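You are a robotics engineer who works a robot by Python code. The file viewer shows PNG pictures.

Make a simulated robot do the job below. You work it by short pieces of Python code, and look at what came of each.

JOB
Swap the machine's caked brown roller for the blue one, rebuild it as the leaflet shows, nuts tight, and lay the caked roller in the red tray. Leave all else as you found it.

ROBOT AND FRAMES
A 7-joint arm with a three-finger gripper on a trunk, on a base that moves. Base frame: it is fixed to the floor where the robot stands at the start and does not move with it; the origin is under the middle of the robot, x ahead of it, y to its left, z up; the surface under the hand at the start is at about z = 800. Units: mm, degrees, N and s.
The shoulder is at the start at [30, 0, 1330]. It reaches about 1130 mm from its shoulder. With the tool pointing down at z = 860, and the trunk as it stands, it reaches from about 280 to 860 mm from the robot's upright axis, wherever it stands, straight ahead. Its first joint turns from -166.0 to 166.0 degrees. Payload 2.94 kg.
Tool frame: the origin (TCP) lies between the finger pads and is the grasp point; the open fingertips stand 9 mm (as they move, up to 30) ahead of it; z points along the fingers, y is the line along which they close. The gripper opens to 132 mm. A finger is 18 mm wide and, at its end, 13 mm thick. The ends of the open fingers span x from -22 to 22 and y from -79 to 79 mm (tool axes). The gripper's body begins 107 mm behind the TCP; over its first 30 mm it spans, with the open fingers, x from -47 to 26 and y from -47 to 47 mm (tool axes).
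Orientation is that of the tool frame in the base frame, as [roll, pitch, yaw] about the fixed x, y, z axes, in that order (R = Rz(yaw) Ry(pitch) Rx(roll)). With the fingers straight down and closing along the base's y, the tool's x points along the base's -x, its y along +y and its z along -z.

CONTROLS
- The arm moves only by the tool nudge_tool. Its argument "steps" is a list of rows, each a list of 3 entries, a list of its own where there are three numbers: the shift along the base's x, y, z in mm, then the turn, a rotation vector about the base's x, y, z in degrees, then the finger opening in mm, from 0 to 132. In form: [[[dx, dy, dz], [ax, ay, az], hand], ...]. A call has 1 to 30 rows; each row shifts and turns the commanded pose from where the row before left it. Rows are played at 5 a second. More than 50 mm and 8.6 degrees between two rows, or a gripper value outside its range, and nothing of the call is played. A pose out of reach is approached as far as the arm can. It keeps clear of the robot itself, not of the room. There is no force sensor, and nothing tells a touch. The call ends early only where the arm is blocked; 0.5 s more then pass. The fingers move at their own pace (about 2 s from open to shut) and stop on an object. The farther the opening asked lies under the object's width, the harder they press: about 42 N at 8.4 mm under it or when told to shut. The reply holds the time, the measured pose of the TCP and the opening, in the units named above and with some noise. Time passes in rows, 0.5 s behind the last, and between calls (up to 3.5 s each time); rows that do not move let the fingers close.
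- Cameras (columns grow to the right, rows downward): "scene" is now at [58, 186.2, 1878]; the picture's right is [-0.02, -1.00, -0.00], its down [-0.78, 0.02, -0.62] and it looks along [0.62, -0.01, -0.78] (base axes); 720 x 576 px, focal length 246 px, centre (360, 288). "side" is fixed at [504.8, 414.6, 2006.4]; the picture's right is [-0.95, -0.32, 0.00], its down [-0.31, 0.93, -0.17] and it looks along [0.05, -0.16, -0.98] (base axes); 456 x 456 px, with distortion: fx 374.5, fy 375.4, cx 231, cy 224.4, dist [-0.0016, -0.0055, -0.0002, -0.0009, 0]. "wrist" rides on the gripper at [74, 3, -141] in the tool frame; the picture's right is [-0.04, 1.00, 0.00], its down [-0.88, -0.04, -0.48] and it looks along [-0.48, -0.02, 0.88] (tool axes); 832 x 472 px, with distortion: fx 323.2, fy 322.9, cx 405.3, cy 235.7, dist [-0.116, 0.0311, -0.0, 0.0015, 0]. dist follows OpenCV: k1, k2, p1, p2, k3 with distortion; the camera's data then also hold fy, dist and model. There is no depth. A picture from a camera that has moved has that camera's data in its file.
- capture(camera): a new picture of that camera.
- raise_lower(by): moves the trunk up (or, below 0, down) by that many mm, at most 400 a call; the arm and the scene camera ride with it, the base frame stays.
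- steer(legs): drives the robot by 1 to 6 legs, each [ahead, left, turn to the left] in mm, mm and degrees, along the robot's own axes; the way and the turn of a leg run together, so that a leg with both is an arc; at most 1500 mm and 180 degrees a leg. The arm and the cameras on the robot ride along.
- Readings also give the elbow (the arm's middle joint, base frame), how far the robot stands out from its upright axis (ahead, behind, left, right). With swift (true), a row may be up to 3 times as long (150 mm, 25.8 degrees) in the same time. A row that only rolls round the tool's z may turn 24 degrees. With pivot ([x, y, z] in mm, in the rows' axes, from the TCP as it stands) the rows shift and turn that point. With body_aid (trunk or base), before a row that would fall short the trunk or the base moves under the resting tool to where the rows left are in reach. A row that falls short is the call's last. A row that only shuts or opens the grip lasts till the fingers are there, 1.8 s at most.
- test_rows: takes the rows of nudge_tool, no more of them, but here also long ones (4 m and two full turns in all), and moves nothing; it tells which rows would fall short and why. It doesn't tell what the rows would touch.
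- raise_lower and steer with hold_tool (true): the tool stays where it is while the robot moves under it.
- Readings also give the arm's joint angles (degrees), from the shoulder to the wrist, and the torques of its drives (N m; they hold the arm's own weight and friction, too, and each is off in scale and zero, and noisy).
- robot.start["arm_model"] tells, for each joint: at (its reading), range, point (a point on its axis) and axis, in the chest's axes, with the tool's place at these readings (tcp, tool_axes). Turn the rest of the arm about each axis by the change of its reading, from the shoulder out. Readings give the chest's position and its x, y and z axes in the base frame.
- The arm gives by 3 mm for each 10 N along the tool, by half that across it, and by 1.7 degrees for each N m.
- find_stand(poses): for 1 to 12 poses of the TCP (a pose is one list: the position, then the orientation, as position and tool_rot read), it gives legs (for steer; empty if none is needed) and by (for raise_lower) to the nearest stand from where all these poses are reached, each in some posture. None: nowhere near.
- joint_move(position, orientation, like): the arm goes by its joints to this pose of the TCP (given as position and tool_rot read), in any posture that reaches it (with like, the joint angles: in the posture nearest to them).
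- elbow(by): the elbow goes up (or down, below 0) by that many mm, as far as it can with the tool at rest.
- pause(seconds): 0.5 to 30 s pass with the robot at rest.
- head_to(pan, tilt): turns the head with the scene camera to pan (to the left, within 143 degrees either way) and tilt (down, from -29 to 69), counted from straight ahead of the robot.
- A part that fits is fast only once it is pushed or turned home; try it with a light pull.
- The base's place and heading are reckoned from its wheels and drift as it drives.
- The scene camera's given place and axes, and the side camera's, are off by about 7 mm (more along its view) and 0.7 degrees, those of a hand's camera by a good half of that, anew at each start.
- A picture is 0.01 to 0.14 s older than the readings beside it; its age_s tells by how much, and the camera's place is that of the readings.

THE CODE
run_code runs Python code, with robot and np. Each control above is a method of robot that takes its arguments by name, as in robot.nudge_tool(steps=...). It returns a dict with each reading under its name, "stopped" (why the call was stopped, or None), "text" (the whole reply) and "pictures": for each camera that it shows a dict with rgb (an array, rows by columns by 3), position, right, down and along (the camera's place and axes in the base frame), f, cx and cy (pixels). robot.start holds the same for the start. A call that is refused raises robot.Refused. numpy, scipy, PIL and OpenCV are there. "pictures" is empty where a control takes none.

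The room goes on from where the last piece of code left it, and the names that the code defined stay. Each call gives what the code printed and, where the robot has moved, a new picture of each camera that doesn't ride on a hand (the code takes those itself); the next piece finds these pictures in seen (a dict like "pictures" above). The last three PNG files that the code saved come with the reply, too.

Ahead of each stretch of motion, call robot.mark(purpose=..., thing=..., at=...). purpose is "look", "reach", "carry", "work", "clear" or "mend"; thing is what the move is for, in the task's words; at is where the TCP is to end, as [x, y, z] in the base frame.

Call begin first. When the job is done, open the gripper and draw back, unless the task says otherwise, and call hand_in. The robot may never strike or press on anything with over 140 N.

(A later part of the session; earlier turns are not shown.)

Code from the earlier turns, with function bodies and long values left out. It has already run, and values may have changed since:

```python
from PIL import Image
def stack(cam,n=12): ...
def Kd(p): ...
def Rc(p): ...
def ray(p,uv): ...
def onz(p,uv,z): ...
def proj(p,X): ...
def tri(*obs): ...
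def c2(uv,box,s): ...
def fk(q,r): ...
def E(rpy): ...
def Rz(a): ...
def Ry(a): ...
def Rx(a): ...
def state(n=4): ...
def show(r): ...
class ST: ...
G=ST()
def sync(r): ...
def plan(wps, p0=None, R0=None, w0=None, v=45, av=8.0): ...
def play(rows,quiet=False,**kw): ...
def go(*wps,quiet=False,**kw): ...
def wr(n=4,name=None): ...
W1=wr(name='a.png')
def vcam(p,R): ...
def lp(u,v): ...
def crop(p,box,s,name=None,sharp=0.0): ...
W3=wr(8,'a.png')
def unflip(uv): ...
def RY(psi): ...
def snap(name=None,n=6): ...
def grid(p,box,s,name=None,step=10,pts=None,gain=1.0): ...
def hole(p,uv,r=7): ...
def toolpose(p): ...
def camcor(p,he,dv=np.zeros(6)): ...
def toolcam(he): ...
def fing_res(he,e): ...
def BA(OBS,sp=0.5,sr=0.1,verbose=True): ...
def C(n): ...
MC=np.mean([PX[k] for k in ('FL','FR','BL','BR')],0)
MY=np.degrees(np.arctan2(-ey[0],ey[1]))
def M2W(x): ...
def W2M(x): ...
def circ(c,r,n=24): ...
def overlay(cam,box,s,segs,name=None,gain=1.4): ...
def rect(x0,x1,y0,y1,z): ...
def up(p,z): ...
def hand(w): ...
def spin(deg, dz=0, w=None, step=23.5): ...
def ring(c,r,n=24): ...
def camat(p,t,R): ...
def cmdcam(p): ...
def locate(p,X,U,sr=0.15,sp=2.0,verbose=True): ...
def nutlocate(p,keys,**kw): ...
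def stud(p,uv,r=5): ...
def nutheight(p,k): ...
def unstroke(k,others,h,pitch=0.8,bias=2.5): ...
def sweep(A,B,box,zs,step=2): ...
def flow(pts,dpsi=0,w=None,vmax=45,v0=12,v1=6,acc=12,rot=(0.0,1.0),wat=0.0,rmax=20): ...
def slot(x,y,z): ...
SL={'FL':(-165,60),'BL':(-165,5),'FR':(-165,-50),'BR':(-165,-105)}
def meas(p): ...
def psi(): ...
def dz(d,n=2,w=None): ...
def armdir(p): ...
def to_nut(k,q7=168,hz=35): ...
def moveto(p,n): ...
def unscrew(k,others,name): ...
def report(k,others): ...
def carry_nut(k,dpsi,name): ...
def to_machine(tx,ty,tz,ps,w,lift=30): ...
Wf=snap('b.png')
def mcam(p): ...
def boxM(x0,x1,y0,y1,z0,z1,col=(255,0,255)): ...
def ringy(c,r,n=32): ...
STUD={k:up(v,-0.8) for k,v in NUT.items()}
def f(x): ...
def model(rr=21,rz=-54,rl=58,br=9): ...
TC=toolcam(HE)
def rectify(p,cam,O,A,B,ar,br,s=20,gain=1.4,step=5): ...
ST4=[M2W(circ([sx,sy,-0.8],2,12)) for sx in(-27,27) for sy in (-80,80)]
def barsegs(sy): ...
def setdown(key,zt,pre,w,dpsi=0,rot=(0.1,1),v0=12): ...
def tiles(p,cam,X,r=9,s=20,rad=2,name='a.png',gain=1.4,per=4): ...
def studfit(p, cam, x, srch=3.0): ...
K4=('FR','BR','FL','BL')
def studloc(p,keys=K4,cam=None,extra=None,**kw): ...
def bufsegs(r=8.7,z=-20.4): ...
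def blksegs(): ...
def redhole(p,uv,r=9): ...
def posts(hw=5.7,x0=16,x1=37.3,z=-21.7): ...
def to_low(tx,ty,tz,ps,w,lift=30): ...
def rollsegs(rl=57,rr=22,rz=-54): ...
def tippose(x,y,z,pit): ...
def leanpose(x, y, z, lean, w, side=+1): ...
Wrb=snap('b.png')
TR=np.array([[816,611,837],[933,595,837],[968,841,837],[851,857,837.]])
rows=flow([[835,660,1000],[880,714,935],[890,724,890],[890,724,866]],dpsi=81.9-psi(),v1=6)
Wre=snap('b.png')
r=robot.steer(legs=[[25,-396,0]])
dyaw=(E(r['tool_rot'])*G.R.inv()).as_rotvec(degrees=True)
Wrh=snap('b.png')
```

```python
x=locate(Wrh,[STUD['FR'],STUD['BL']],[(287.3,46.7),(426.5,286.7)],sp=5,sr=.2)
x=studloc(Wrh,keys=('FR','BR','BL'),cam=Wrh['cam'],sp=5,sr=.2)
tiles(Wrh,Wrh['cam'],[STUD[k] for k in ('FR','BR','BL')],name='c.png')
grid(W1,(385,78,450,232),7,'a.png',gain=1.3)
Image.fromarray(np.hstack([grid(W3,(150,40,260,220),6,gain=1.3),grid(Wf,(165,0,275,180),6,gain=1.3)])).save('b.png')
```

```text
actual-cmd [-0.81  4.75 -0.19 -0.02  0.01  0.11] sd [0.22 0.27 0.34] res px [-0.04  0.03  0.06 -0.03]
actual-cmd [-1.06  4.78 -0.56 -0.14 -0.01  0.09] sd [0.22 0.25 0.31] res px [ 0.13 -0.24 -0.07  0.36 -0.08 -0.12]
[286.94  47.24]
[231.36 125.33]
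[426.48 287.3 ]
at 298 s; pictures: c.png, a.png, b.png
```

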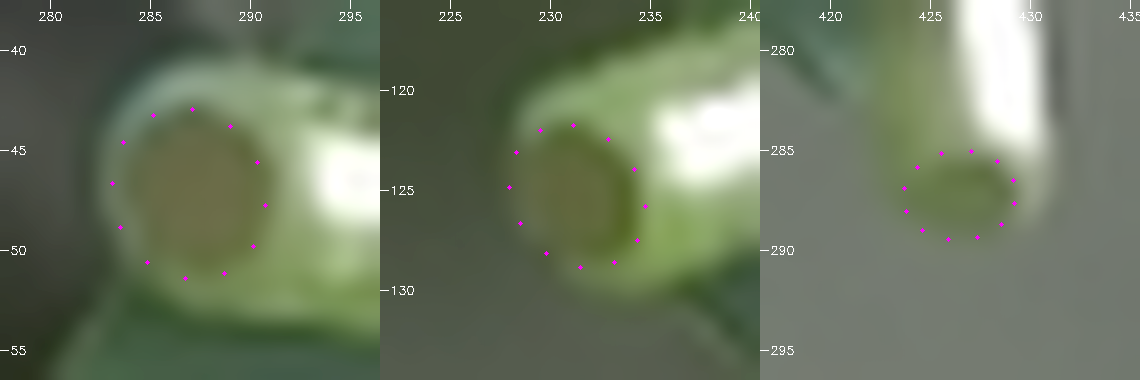

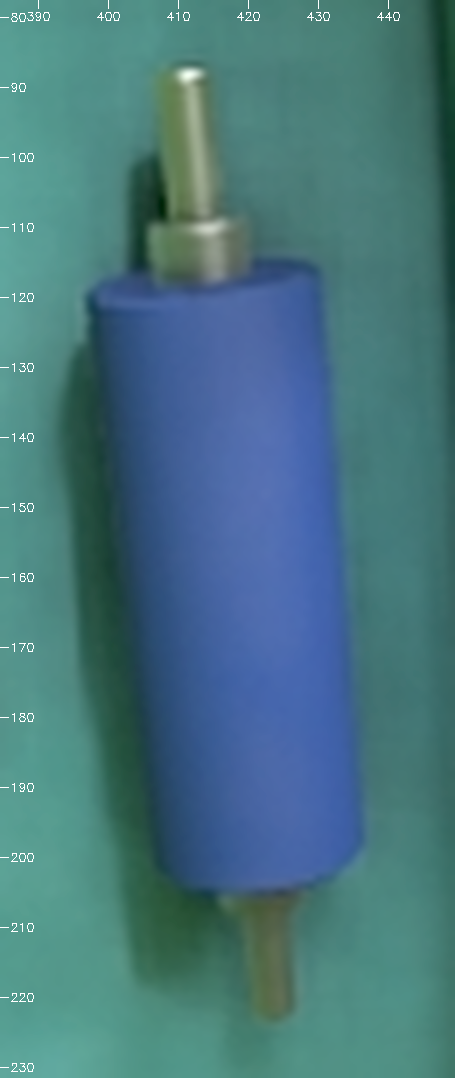

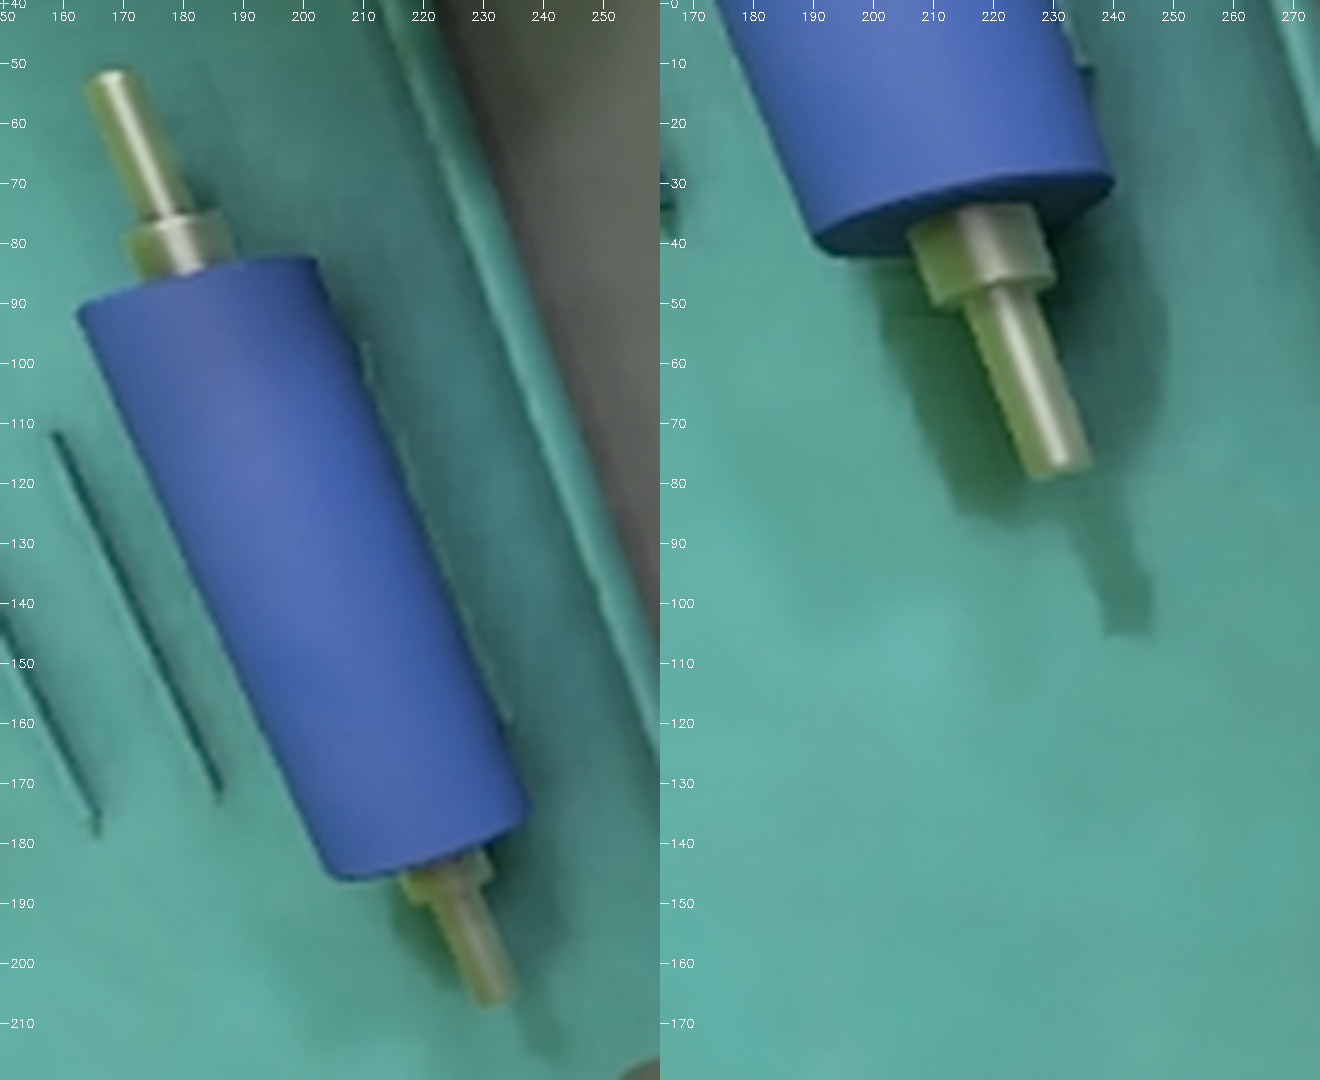

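```python
OFF=Wrh['dx'][:3]*[1,1,0]
G.p=G.p+OFF
def meas(p): return (toolpose(p)[0]+np.array(p['r']['position']))/2+OFF-p['cmd'][0]
bn,e1=tri((C('W1'),(411,87.3)),(C('W3'),(167.5,52)),(C('W5'),(251.5,315)))
bf,e2=tri((C('W1'),(423.3,222)),(C('W3'),(232.2,205.5)),(Wf['cam'],(231,78)),(C('W5'),(378,323)))
print(bn,e1,bf,e2,np.linalg.norm(bf-bn))
BC=(bn+bf)/2; BA_=np.degrees(np.arctan2(bf[1]-bn[1],bf[0]-bn[0])); print(BC,BA_)
hov=up(BC,17+45)
rows=flow([[760,170,1012],[680,40,990],up(hov,35),hov],dpsi=BA_-psi(),w=62,v0=12,v1=6,rot=(0,.9))
print(len(rows),robot.test_rows(steps=rows)['text'])
play(rows)
Wba=snap('b.png'); print(meas(Wba))
def rollw(c,a,rl=57,rr=22):
    u=Rz(a).apply([1,0,0]); v=Rz(a).apply([0,1,0]); out=[]
    for s,r_ in ((rl,rr),(-rl,rr),(68.5,9),(-68.5,9),(94,5),(-94,5)):
        out.append(np.array([c+s*u+r_*np.cos(t)*v+[0,0,r_*np.sin(t)] for t in np.linspace(0,2*np.pi,32,endpoint=False)]))
    return out
overlay(mcam(Wba),(320,0,500,330),4,rollw(BC,BA_),'a.png',gain=1.3);
```

```text
[525.54 -35.52 823.26] [0.22 0.33 0.12] [715.12 -24.11 821.67] [0.52 1.06 1.77 2.27] 189.92441236660568
[620.33 -29.82 822.47] 3.443201505710645
13 every row is in reach
t 301.2 pos [621.6, -38.4, 883.6] rot [-180.0, 0.2, -176.3] w 62.2 stop None
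  q [29.0, 9.3, 32.3, 92.1, 0.2, 46.0, -32.8] tau [-0.32, -25.07, -18.48, -11.4, 0.05, 0.1, 0.01] elbow [330.2, 124.6, 1411.0] base [112.7, 227.2, 0.1] chest [115.1, 227.2, 1048.3]
  err [ 1.27 -8.58 -0.87] [ 0.01 -0.2   0.26]
[-0.65 -2.93 -1.1 ]
at 301 s; pictures: scene, side, b.png, a.png
```

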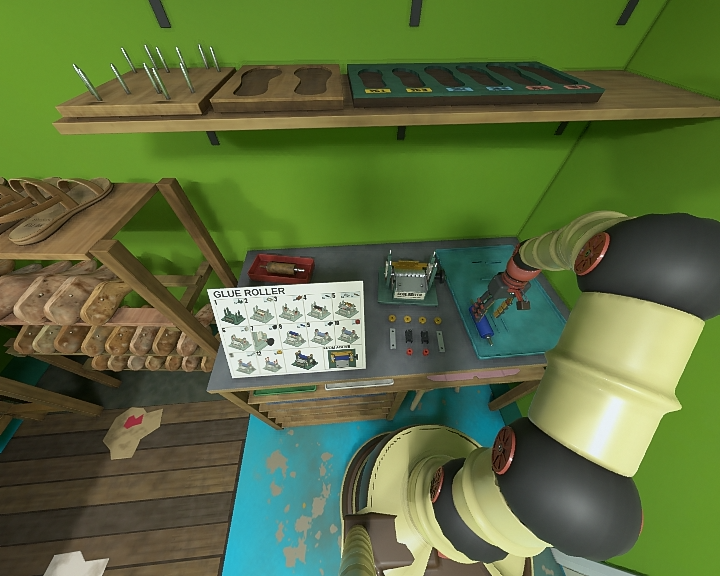

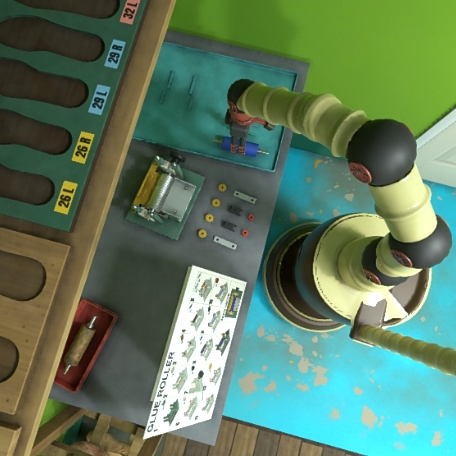

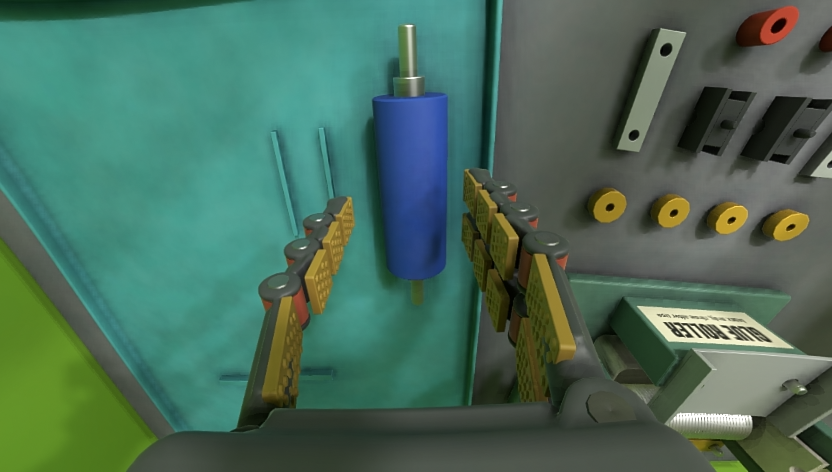

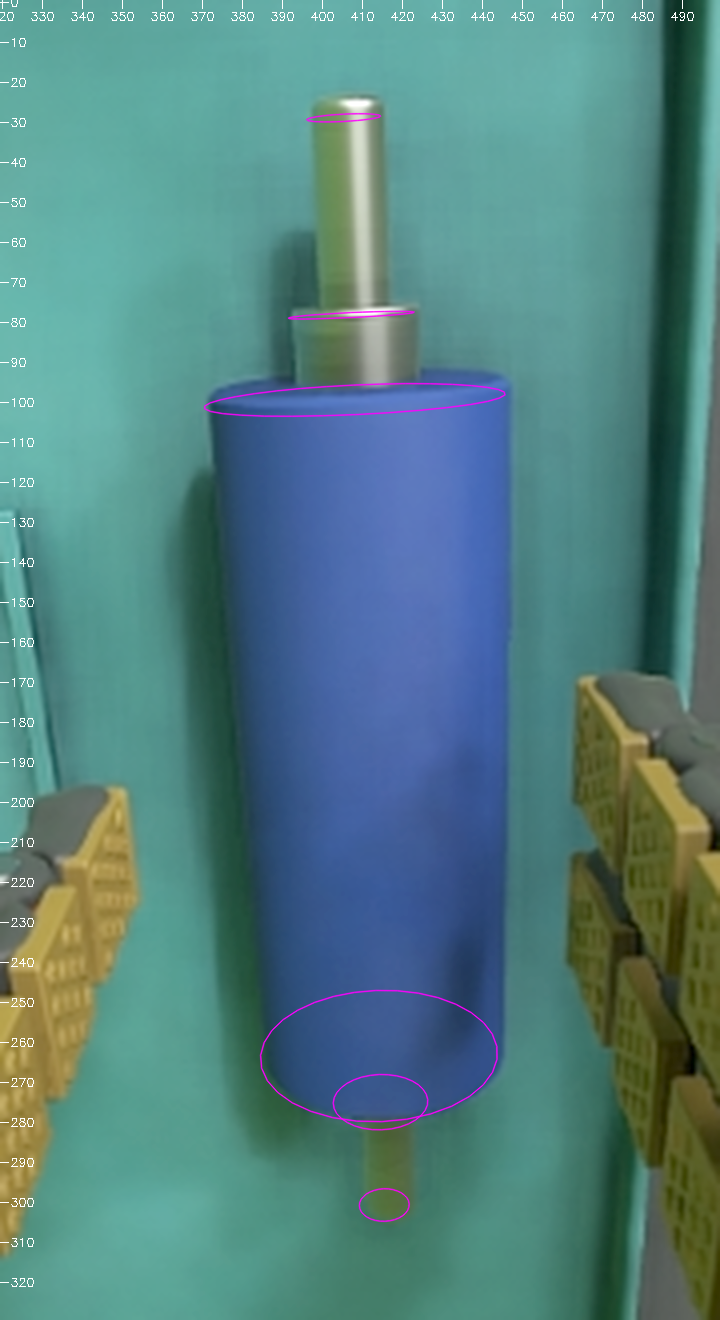

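```python
cam=mcam(Wba); print(onz(cam,(483,100),800)-BC,onz(cam,(490,100),812)-BC)
G.p=G.p+meas(Wba); G.R=Rz(0.2)*G.R
BC2=BC+[-1.0,0.7,0]
rows=plan([(up(BC2,42),RY(BA_),54,12),(up(BC2,17.5),None,54,8)])
play(rows+hand(30))
Wbb=snap('b.png'); print(meas(Wbb))
Image.fromarray(np.hstack([grid(p,(330,0,480,360),3,gain=1.3) for p in (Wrb,Wbb)])).save('a.png')
```

```text
[-55.41  46.01 -22.47] [-56.66  47.63 -10.47]
t 304.1 pos [621.7, -32.3, 842.4] rot [179.9, 0.0, -176.9] w 43.4 stop None
  q [28.6, 11.8, 34.4, 92.0, 0.3, 41.8, -32.0] tau [0.22, -24.48, -17.05, -9.63, 0.08, 0.09, 0.02] elbow [348.9, 116.8, 1390.8] base [112.7, 227.2, 0.1] chest [115.0, 227.1, 1048.4]
  err [ 2.37 -3.18  2.43] [ 0.1   0.01 -0.34]
[0.27 1.92 1.85]
at 304 s; pictures: scene, side, b.png, a.png
```

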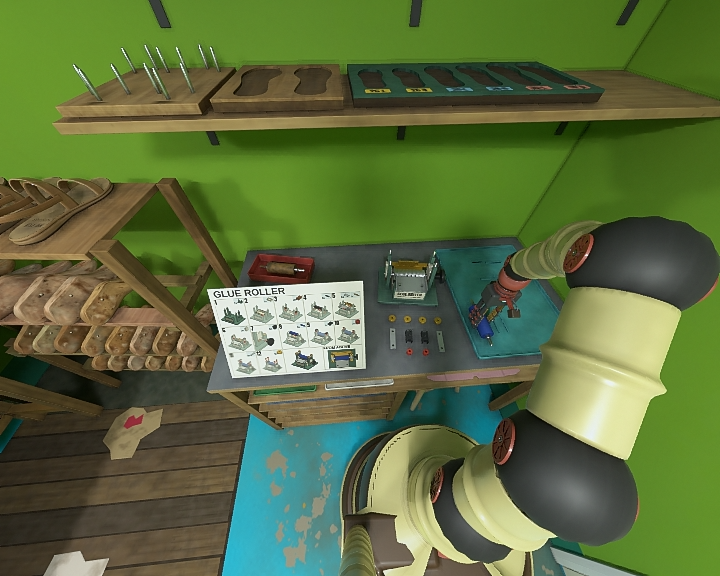

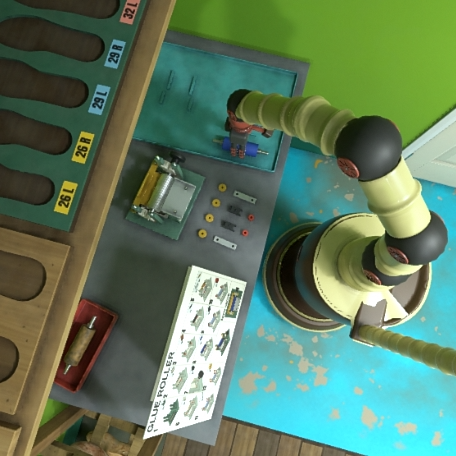

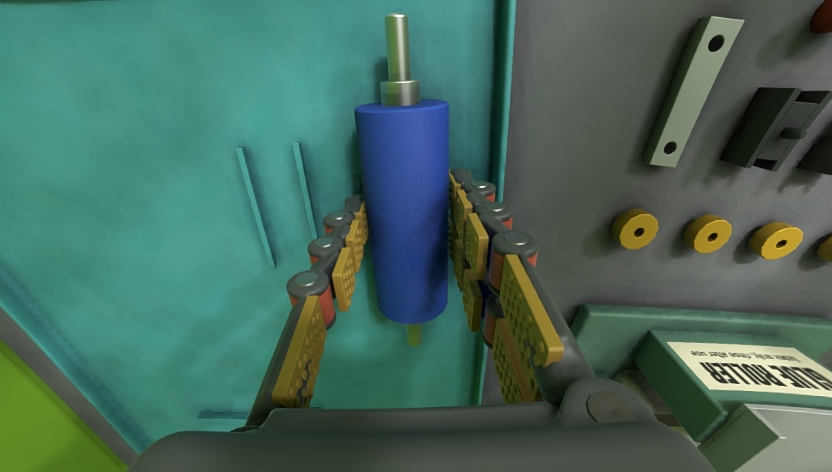

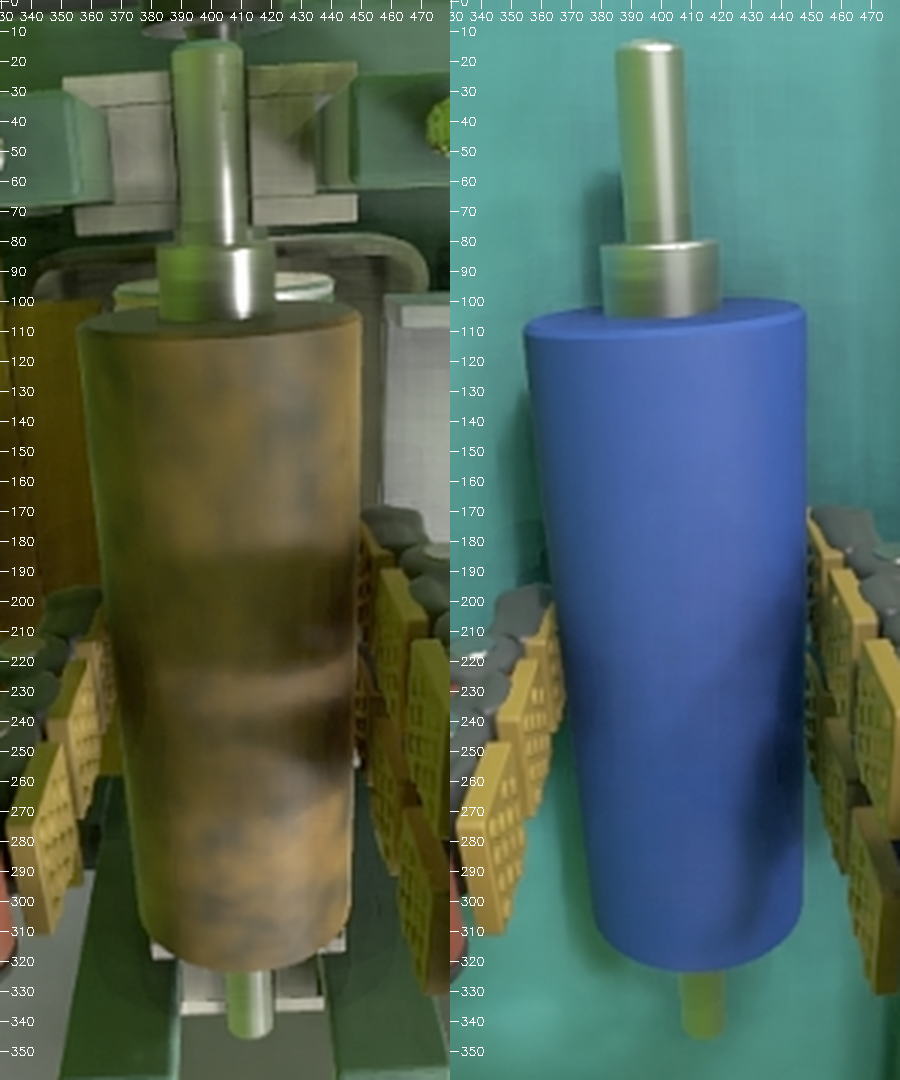

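```python
robot.mark(purpose='carry',thing='blue roller',at=M2W([0,0,-37]).tolist())
rows=flow([up(G.p,35),[635,-5,960],[690,80,1015],[770,178,1022],M2W([0,0,45]),M2W([0,0,15]),M2W([0,0,-12])],dpsi=(MY+90)-psi(),rot=(0.12,.68),v0=6,v1=5,vmax=40)
print(len(rows),robot.test_rows(steps=rows)['text'])
play(rows)
Wbc=snap('b.png'); print(meas(Wbc)); studloc(Wbc); print(W2M(G.p+Wbc['dx'][:3]))
Image.fromarray(np.hstack([grid(p,(330,0,480,360),3,gain=1.3) for p in (Wrb,Wbc)])).save('a.png')
tiles(Wbc,Wbc['cam'],[STUD[k] for k in K4],name='c.png')
```

```text
18 every row is in reach
t 308.8 pos [811.7, 205.6, 954.8] rot [179.9, 0.0, -95.2] w 43.4 stop None
  q [2.0, 23.2, 22.3, 72.1, 0.1, 62.2, -86.9] tau [0.18, -33.87, -22.97, -14.42, 0.05, 0.1, 0.03] elbow [417.3, 217.7, 1382.0] base [112.7, 227.2, 0.1] chest [117.8, 228.6, 1047.8]
  err [ 3.26 -3.12  0.39] [ 0.01  0.1  -0.24]
[ 0.95  1.46 -0.17]
actual-cmd [ 0.27  0.86  0.27 -0.26  0.02 -0.11] sd [0.07 0.07 0.17] res px [ 0.34  0.1  -0.32 -0.02 -0.43 -0.04  0.38 -0.11]
[  0.2    0.88 -11.73]
[474.48  44.07]
[324.4   52.15]
[459.68 357.81]
[368.27 360.8 ]
at 309 s; pictures: scene, side, b.png, a.png, c.png
```

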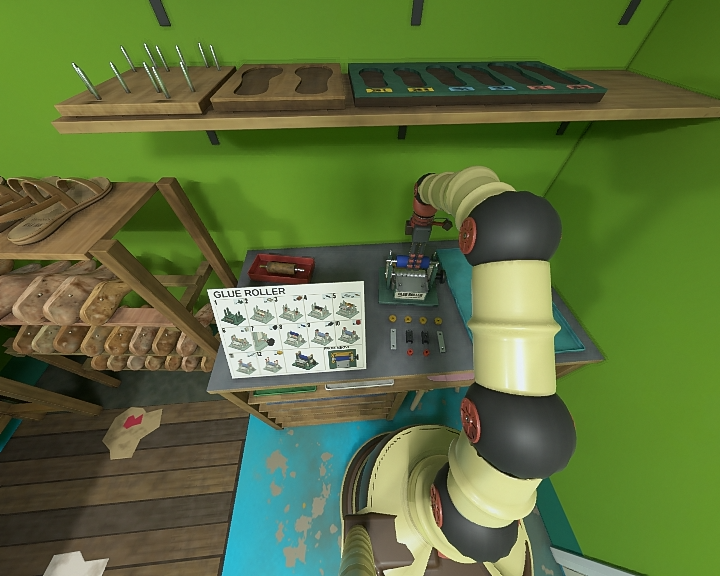

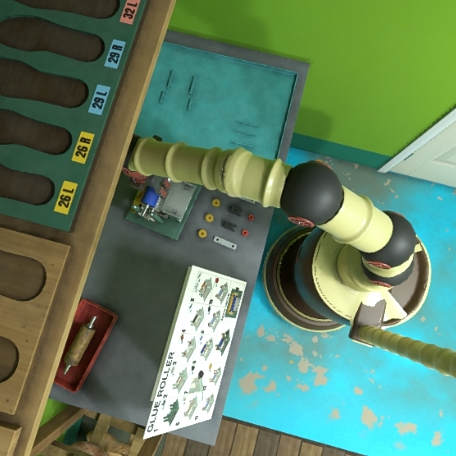

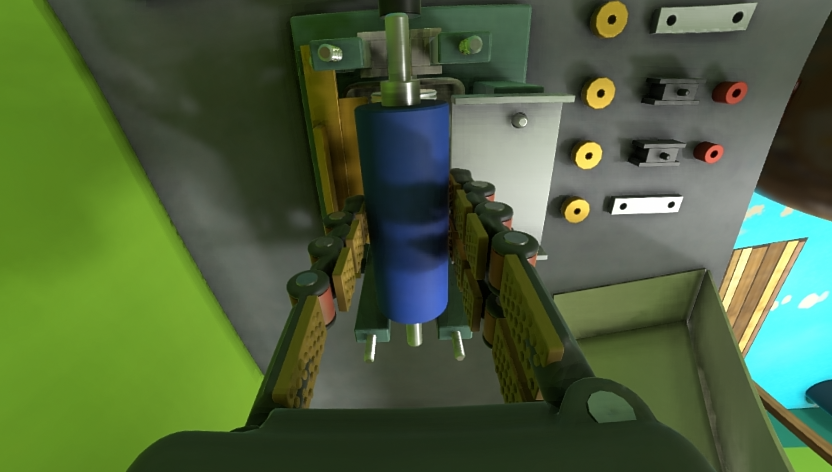

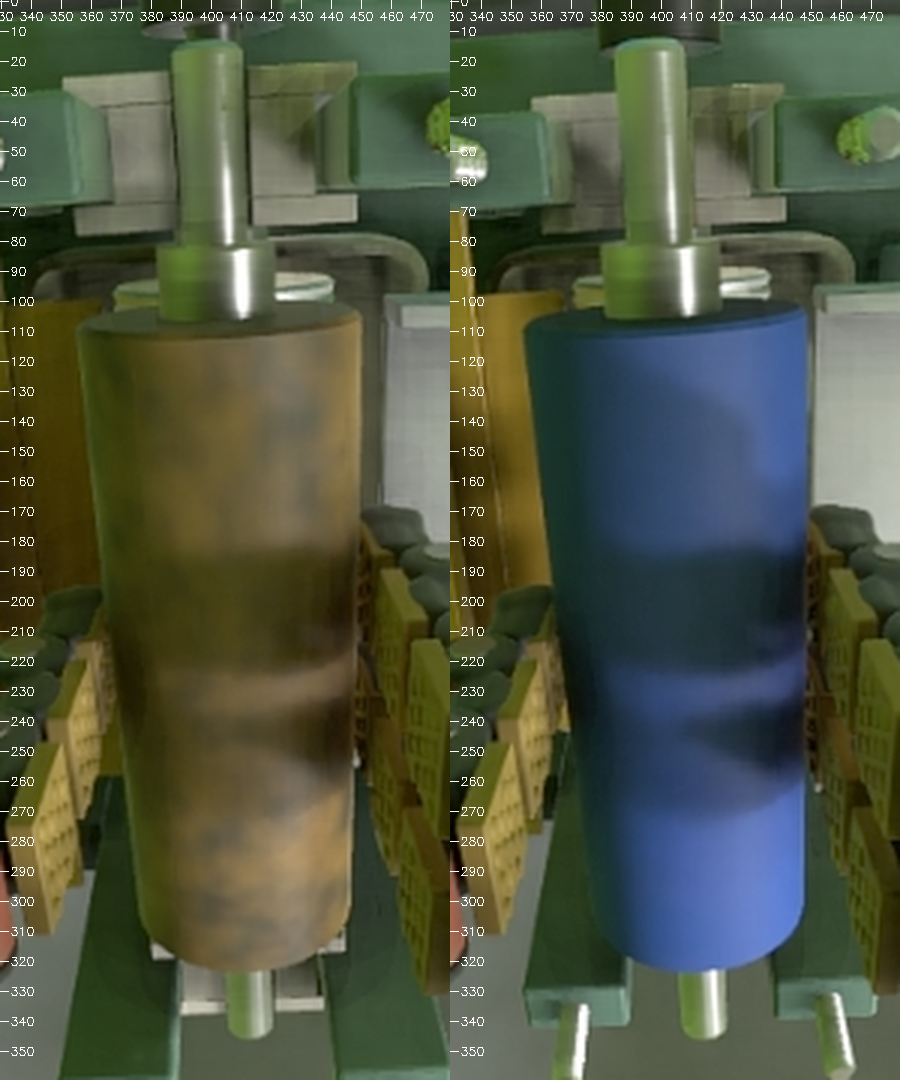

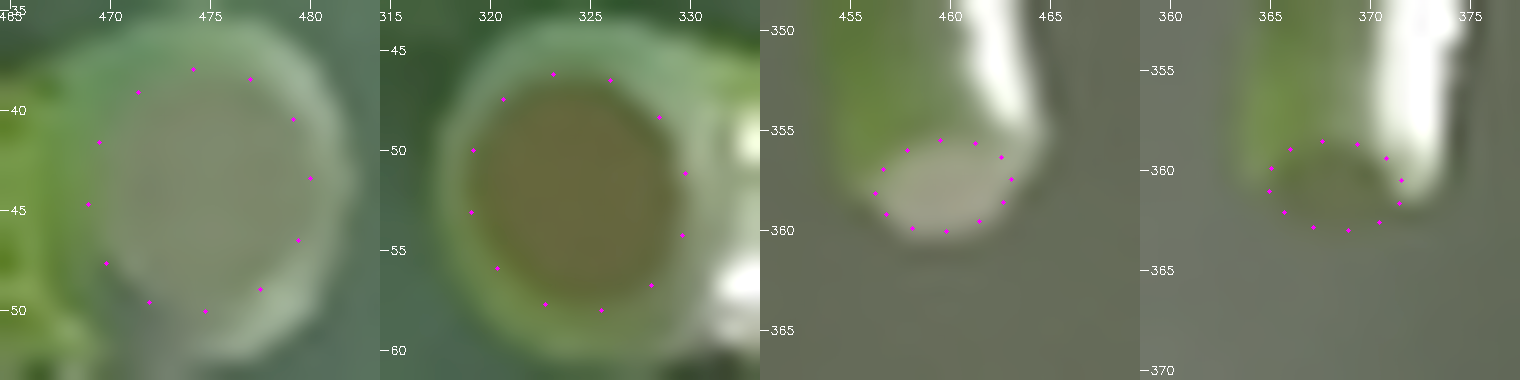

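```python
G.p=G.p+Wbc['dx'][:3]
rows=plan([(M2W([0.8,0.4,-22]),Rz(-0.3)*G.R,None,6),(M2W([0.8,0.4,-37.5]),None,None,4)])
play(rows)
Wbd=snap('b.png'); print(meas(Wbd)); studloc(Wbd); print(W2M(G.p+Wbd['dx'][:3]))
Image.fromarray(np.hstack([grid(p,(330,0,480,400),3,gain=1.3) for p in (Wrb,Wbd)])).save('a.png')
```

```text
t 310.4 pos [811.0, 204.8, 930.4] rot [179.8, -0.1, -95.7] w 43.4 stop None
  q [1.9, 24.4, 23.3, 72.2, -0.1, 60.0, -86.3] tau [0.1, -33.43, -23.16, -14.84, 0.24, -0.64, 0.03] elbow [429.7, 217.4, 1374.6] base [112.7, 227.2, 0.1] chest [117.1, 227.7, 1048.2]
  err [ 1.72 -4.25  1.49] [-0.08  0.21 -0.44]
[0.57 0.31 1.25]
actual-cmd [ 0.4   0.64  0.62 -0.23  0.05 -0.2 ] sd [0.09 0.06 0.12] res px [ 0.08  0.86 -0.4  -0.79  0.08  0.15  0.38 -0.32]
[  1.14   1.07 -36.88]
at 310 s; pictures: scene, side, b.png, a.png
```

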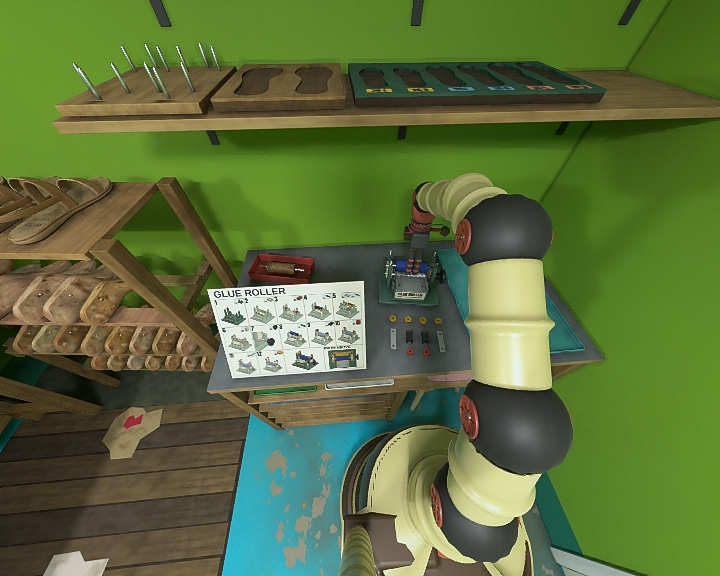

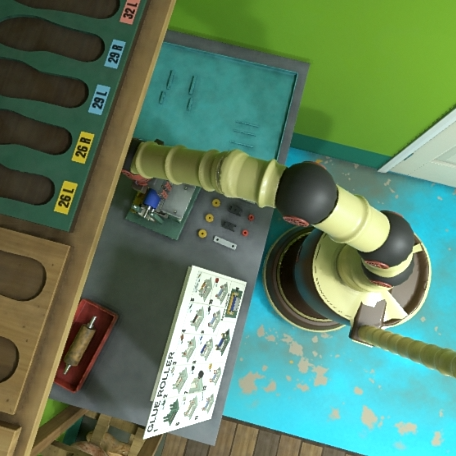

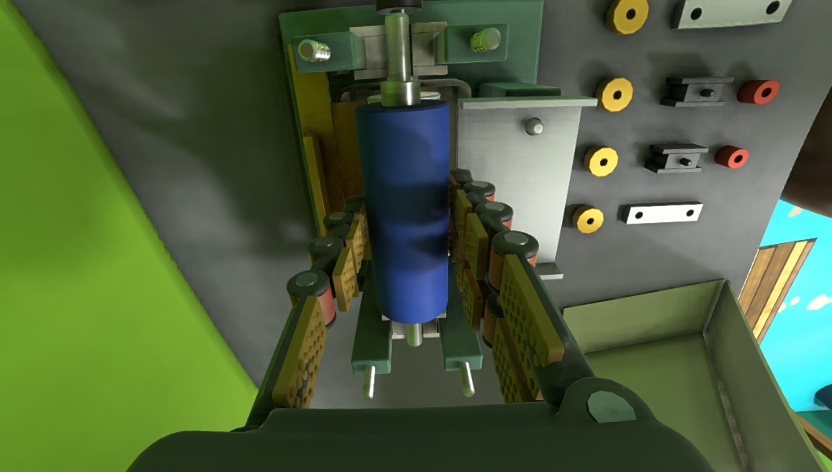

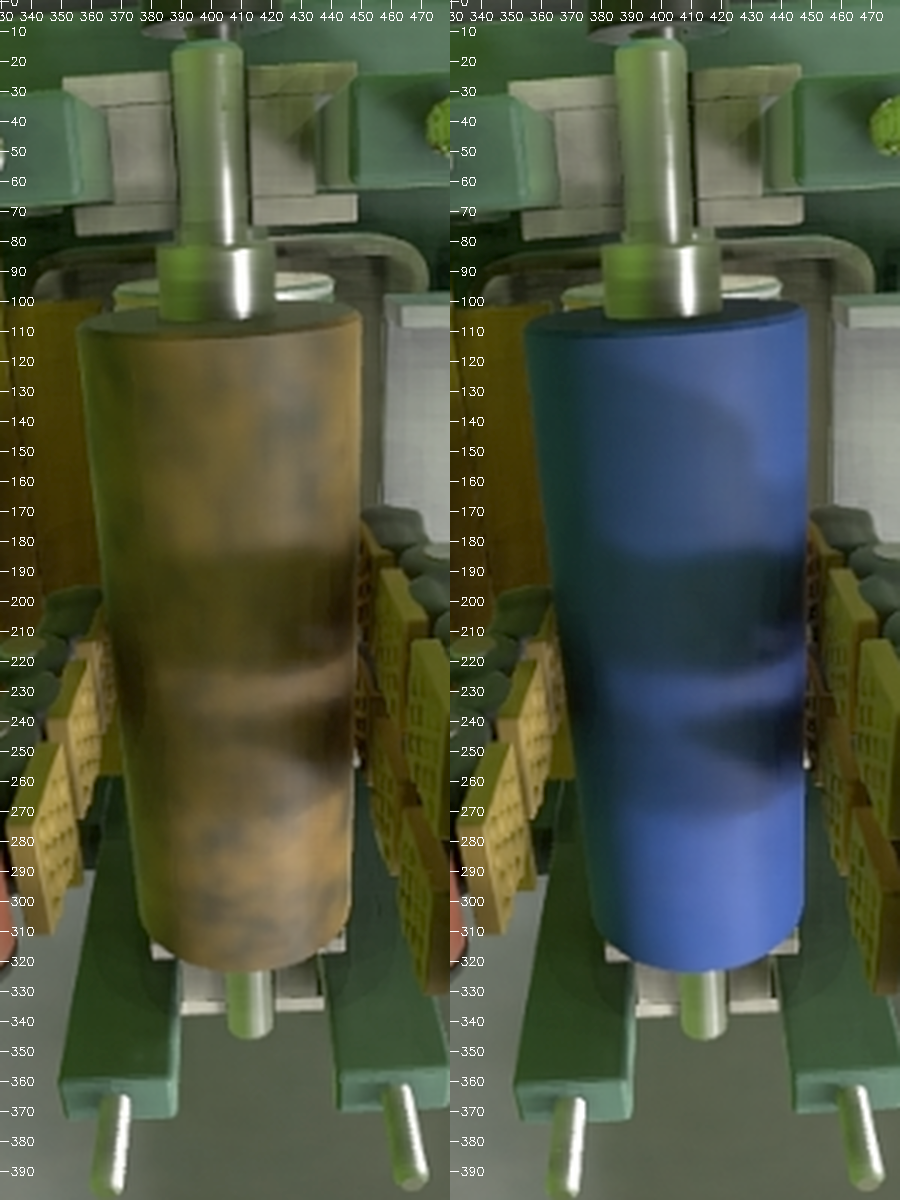

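```python
robot.mark(purpose='clear',thing='blue roller',at=M2W([0,0,20]).tolist())
play(hand(56),quiet=True)
Wbe=snap()
G.p=G.p+Wbd['dx'][:3]*[1,1,0]; G.R=Rz(-0.15)*G.R
robot.mark(purpose='reach',thing='right black block',at=slot(*SL['blkR'],839).tolist())
def from_machine(key,z,w,ps,lift=None):
    m=W2M(G.p); x1,y1=SL[key]; T=slot(x1,y1,z); top=max(G.p[2]+8,1004)
    pts=[slot(m[0],m[1],top-8),slot(m[0]-35,m[1]+(y1-m[1])*.12,top+4),slot(min(-115,m[0]-80),m[1]+(y1-m[1])*.55,990),slot(x1+22,y1,925),up(T,30),T]
    if pts[0][2]-G.p[2]<6: pts=pts[1:]
    return play(flow(pts,dpsi=ps-psi(),rot=(0.25,.97),w=w,wat=.4,v0=8,v1=6))
from_machine('blkR',856,32,MY)
Xa=snap('b.png'); print(meas(Xa))
Image.fromarray(np.hstack([grid(p,(330,0,480,400),3,gain=1.3) for p in (Wbd,Wbe)])).save('c.png')
def blockM(cx,cy,zt,yaw=0):
    # outline of the H-shaped block, top at machine height zt
    H_=np.array([[-21,-10.5],[-21,-6.6],[-15.1,-6.6],[-15.1,6.6],[-21,6.6],[-21,10.5],[21,10.5],[21,6.6],[15.1,6.6],[15.1,-6.6],[21,-6.6],[21,-10.5]])
    f=lambda z: M2W(Rz(yaw).apply(np.c_[H_,np.zeros(12)])+[cx,cy,z])
    return [(f(zt),(0,255,255)),(f(zt-17),(255,0,255))]
ZT=797.7-MC[2]
overlay(mcam(Xa),(365,130,455,250),10,blockM(*SL['blkR'],ZT+17),'a.png',gain=1.6);
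```

```text
t 315.1 pos [569.6, 174.1, 857.2] rot [179.9, -0.1, 175.2] w 31.8 stop None
  q [7.4, -3.5, 38.2, 108.4, 0.4, 36.7, -2.9] tau [0.49, -18.2, -16.26, -9.97, 0.04, -0.04, 0.05] elbow [287.9, 208.0, 1432.2] base [112.7, 227.2, 0.1] chest [115.2, 229.0, 1048.5]
  err [-0.4  -5.12  1.2 ] [0.11 0.09 0.16]
[-2.06 -0.61  0.49]
at 315 s; pictures: scene, side, b.png, c.png, a.png
```

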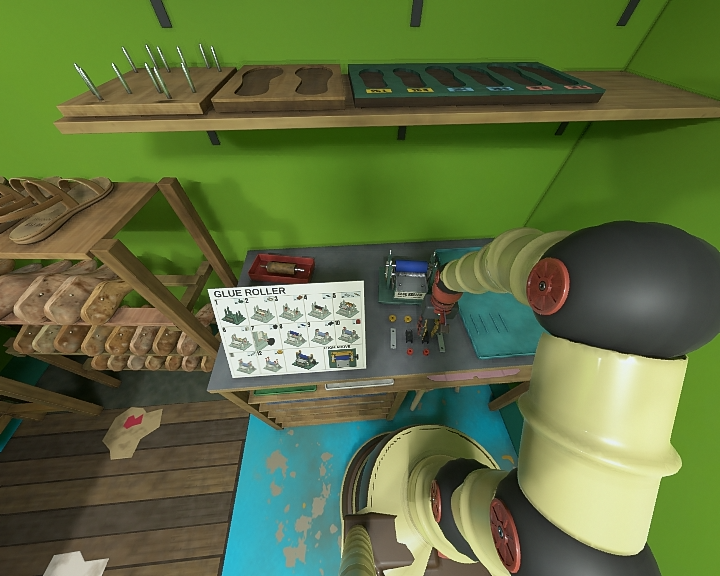

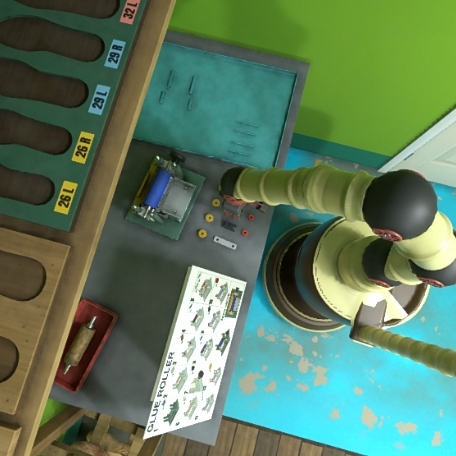

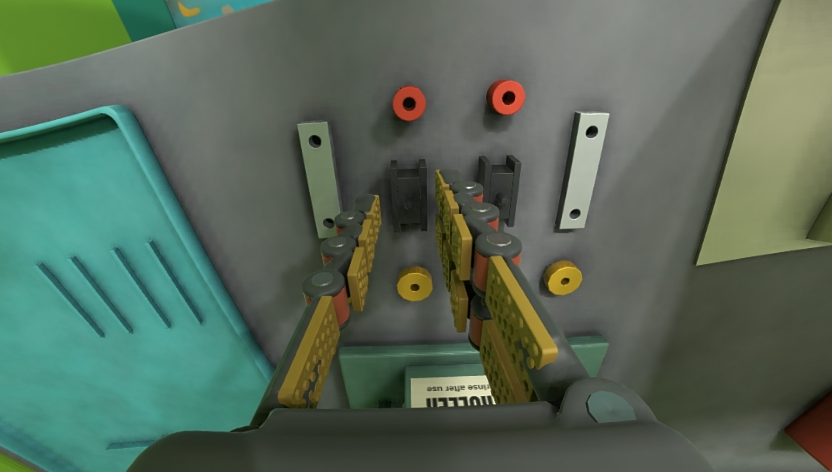

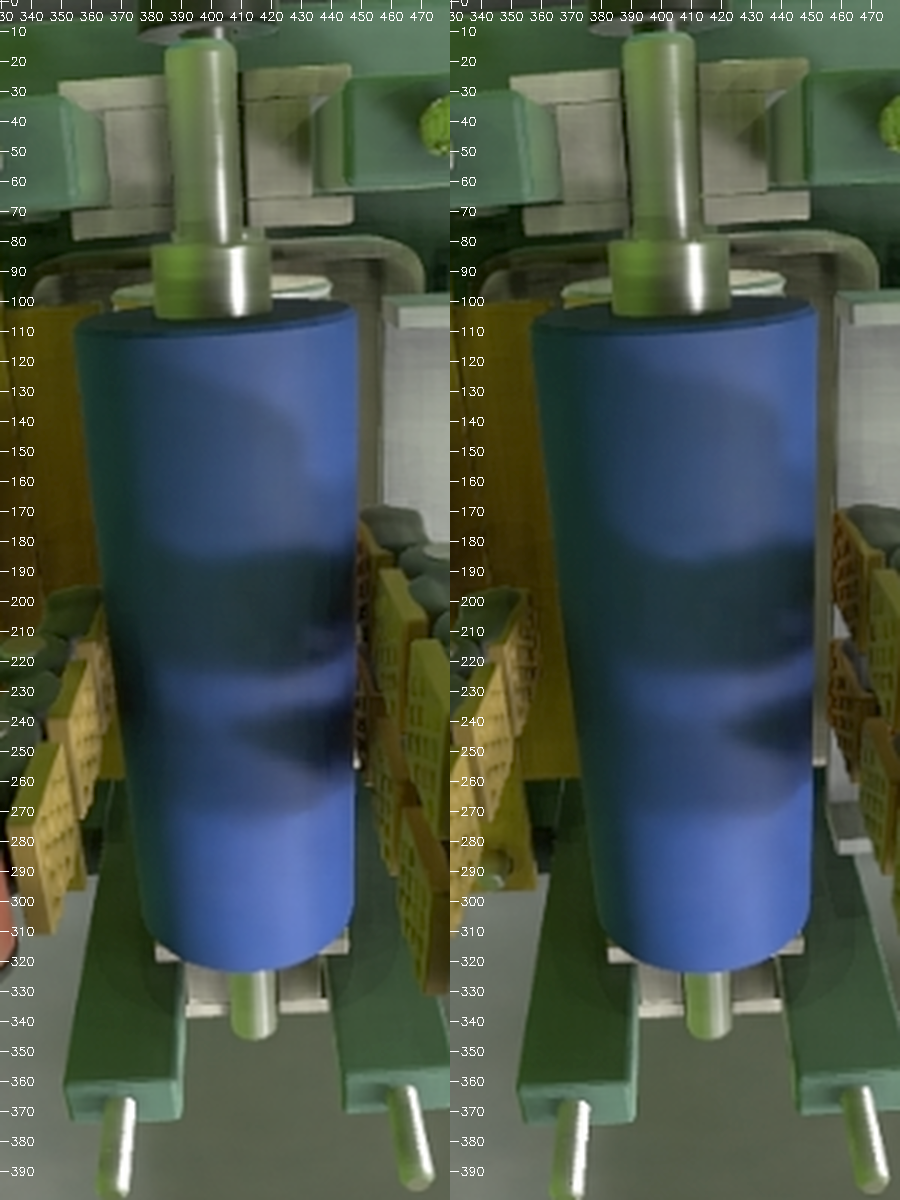

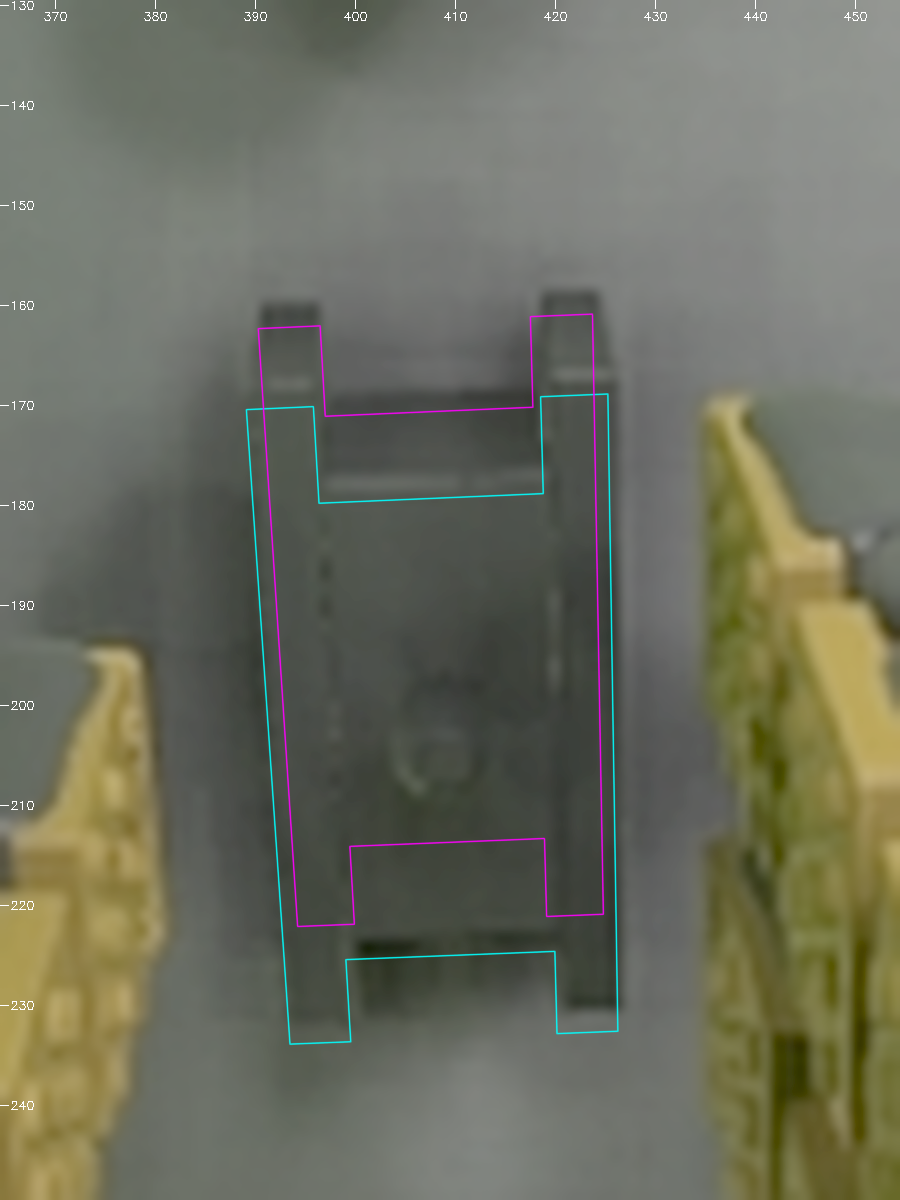

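```python
G.p=G.p+meas(Xa)
play(plan([(slot(SL['blkR'][0]-1.4,SL['blkR'][1]+0.4,838.5),RY(MY),32,7)])+hand(11))
Xb=snap(); print(meas(Xb))
def blockT(x,y,z,yaw=0):
    H_=np.array([[-21,-10.5],[-21,-6.6],[-15.1,-6.6],[-15.1,6.6],[-21,6.6],[-21,10.5],[21,10.5],[21,6.6],[15.1,6.6],[15.1,-6.6],[21,-6.6],[21,-10.5]])
    f=lambda zz: Rz(yaw).apply(np.c_[H_,np.zeros(12)])+[x,y,zz]
    return [(f(z),(0,255,255)),(f(z+17),(255,0,255))]
def tcam(p): q=dict(TC); q['rgb']=p['rgb']; return q
assert 20<G.r['gripper_width']<22.5
robot.mark(purpose='carry',thing='right black block',at=M2W([0,-80,-12]).tolist())
def to_seat(tx,ty,tz,clear,ps=None,lift=30):
    # clear: TCP height (machine frame) at which the load passes over the studs
    d=0 if ps is None else ps-psi(); m=W2M(G.p); zz=MC[2]+clear
    mid=lambda x,z: slot(x,m[1]+(ty-m[1])*min(1,(x-m[0])/(tx-m[0])*1.3),z)
    pts=[up(G.p,lift),mid(min(-150,m[0]+60),950),mid(-90,zz),slot(tx-22,ty,zz+5),slot(tx,ty,zz-4)]
    if tz<clear-6: pts.append(M2W([tx,ty,tz]))
    else: pts[-1]=M2W([tx,ty,tz])
    return play(flow(pts,dpsi=d,rot=(0.08,.9),v0=8,v1=4))
to_seat(0,-80,27,52)
Xc=snap('b.png'); print(meas(Xc)); studloc(Xc); print(W2M(G.p+Xc['dx'][:3]))
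Image.fromarray(np.hstack([overlay(tcam(p),(365,150,455,260),9,blockT(0,0,24),gain=1.7) for p in (Xb,Xc)])).save('a.png')
overlay(Xc['cam'],(365,120,455,270),9,ST4+posts(),'c.png',gain=1.7);
```

```text
t 317.2 pos [571.6, 175.0, 839.3] rot [179.9, -0.2, 175.0] w 21.1 stop None
  q [7.1, -2.0, 39.4, 108.0, 0.3, 34.6, -2.3] tau [0.1, -19.3, -16.65, -9.18, 0.01, 0.05, 0.09] elbow [303.2, 211.1, 1424.2] base [112.7, 227.2, 0.1] chest [115.2, 229.0, 1048.5]
  err [ 2.96 -4.74  0.8 ] [ 0.12  0.19 -0.04]
[ 1.91  0.45 -0.04]
t 320.2 pos [804.5, 125.3, 993.8] rot [179.8, -0.1, 175.0] w 21.1 stop None
  q [8.9, 22.8, 20.1, 70.3, 0.2, 66.6, -3.8] tau [-0.19, -31.53, -21.34, -13.76, 0.04, 0.14, 0.12] elbow [409.6, 185.0, 1389.9] base [112.7, 227.2, 0.1] chest [117.6, 227.8, 1047.0]
  err [ 2.97 -3.72  0.39] [ 0.21  0.08 -0.04]
[2.4  1.01 0.39]
actual-cmd [ 2.77  1.03  0.35 -0.03 -0.01 -0.06] sd [0.19 0.14 0.36] res px [ 0.15 -0.06 -0.19  0.1  -0.05  0.17  0.08 -0.19]
[  2.67 -78.74  27.35]
at 320 s; pictures: scene, side, b.png, a.png, c.png
```

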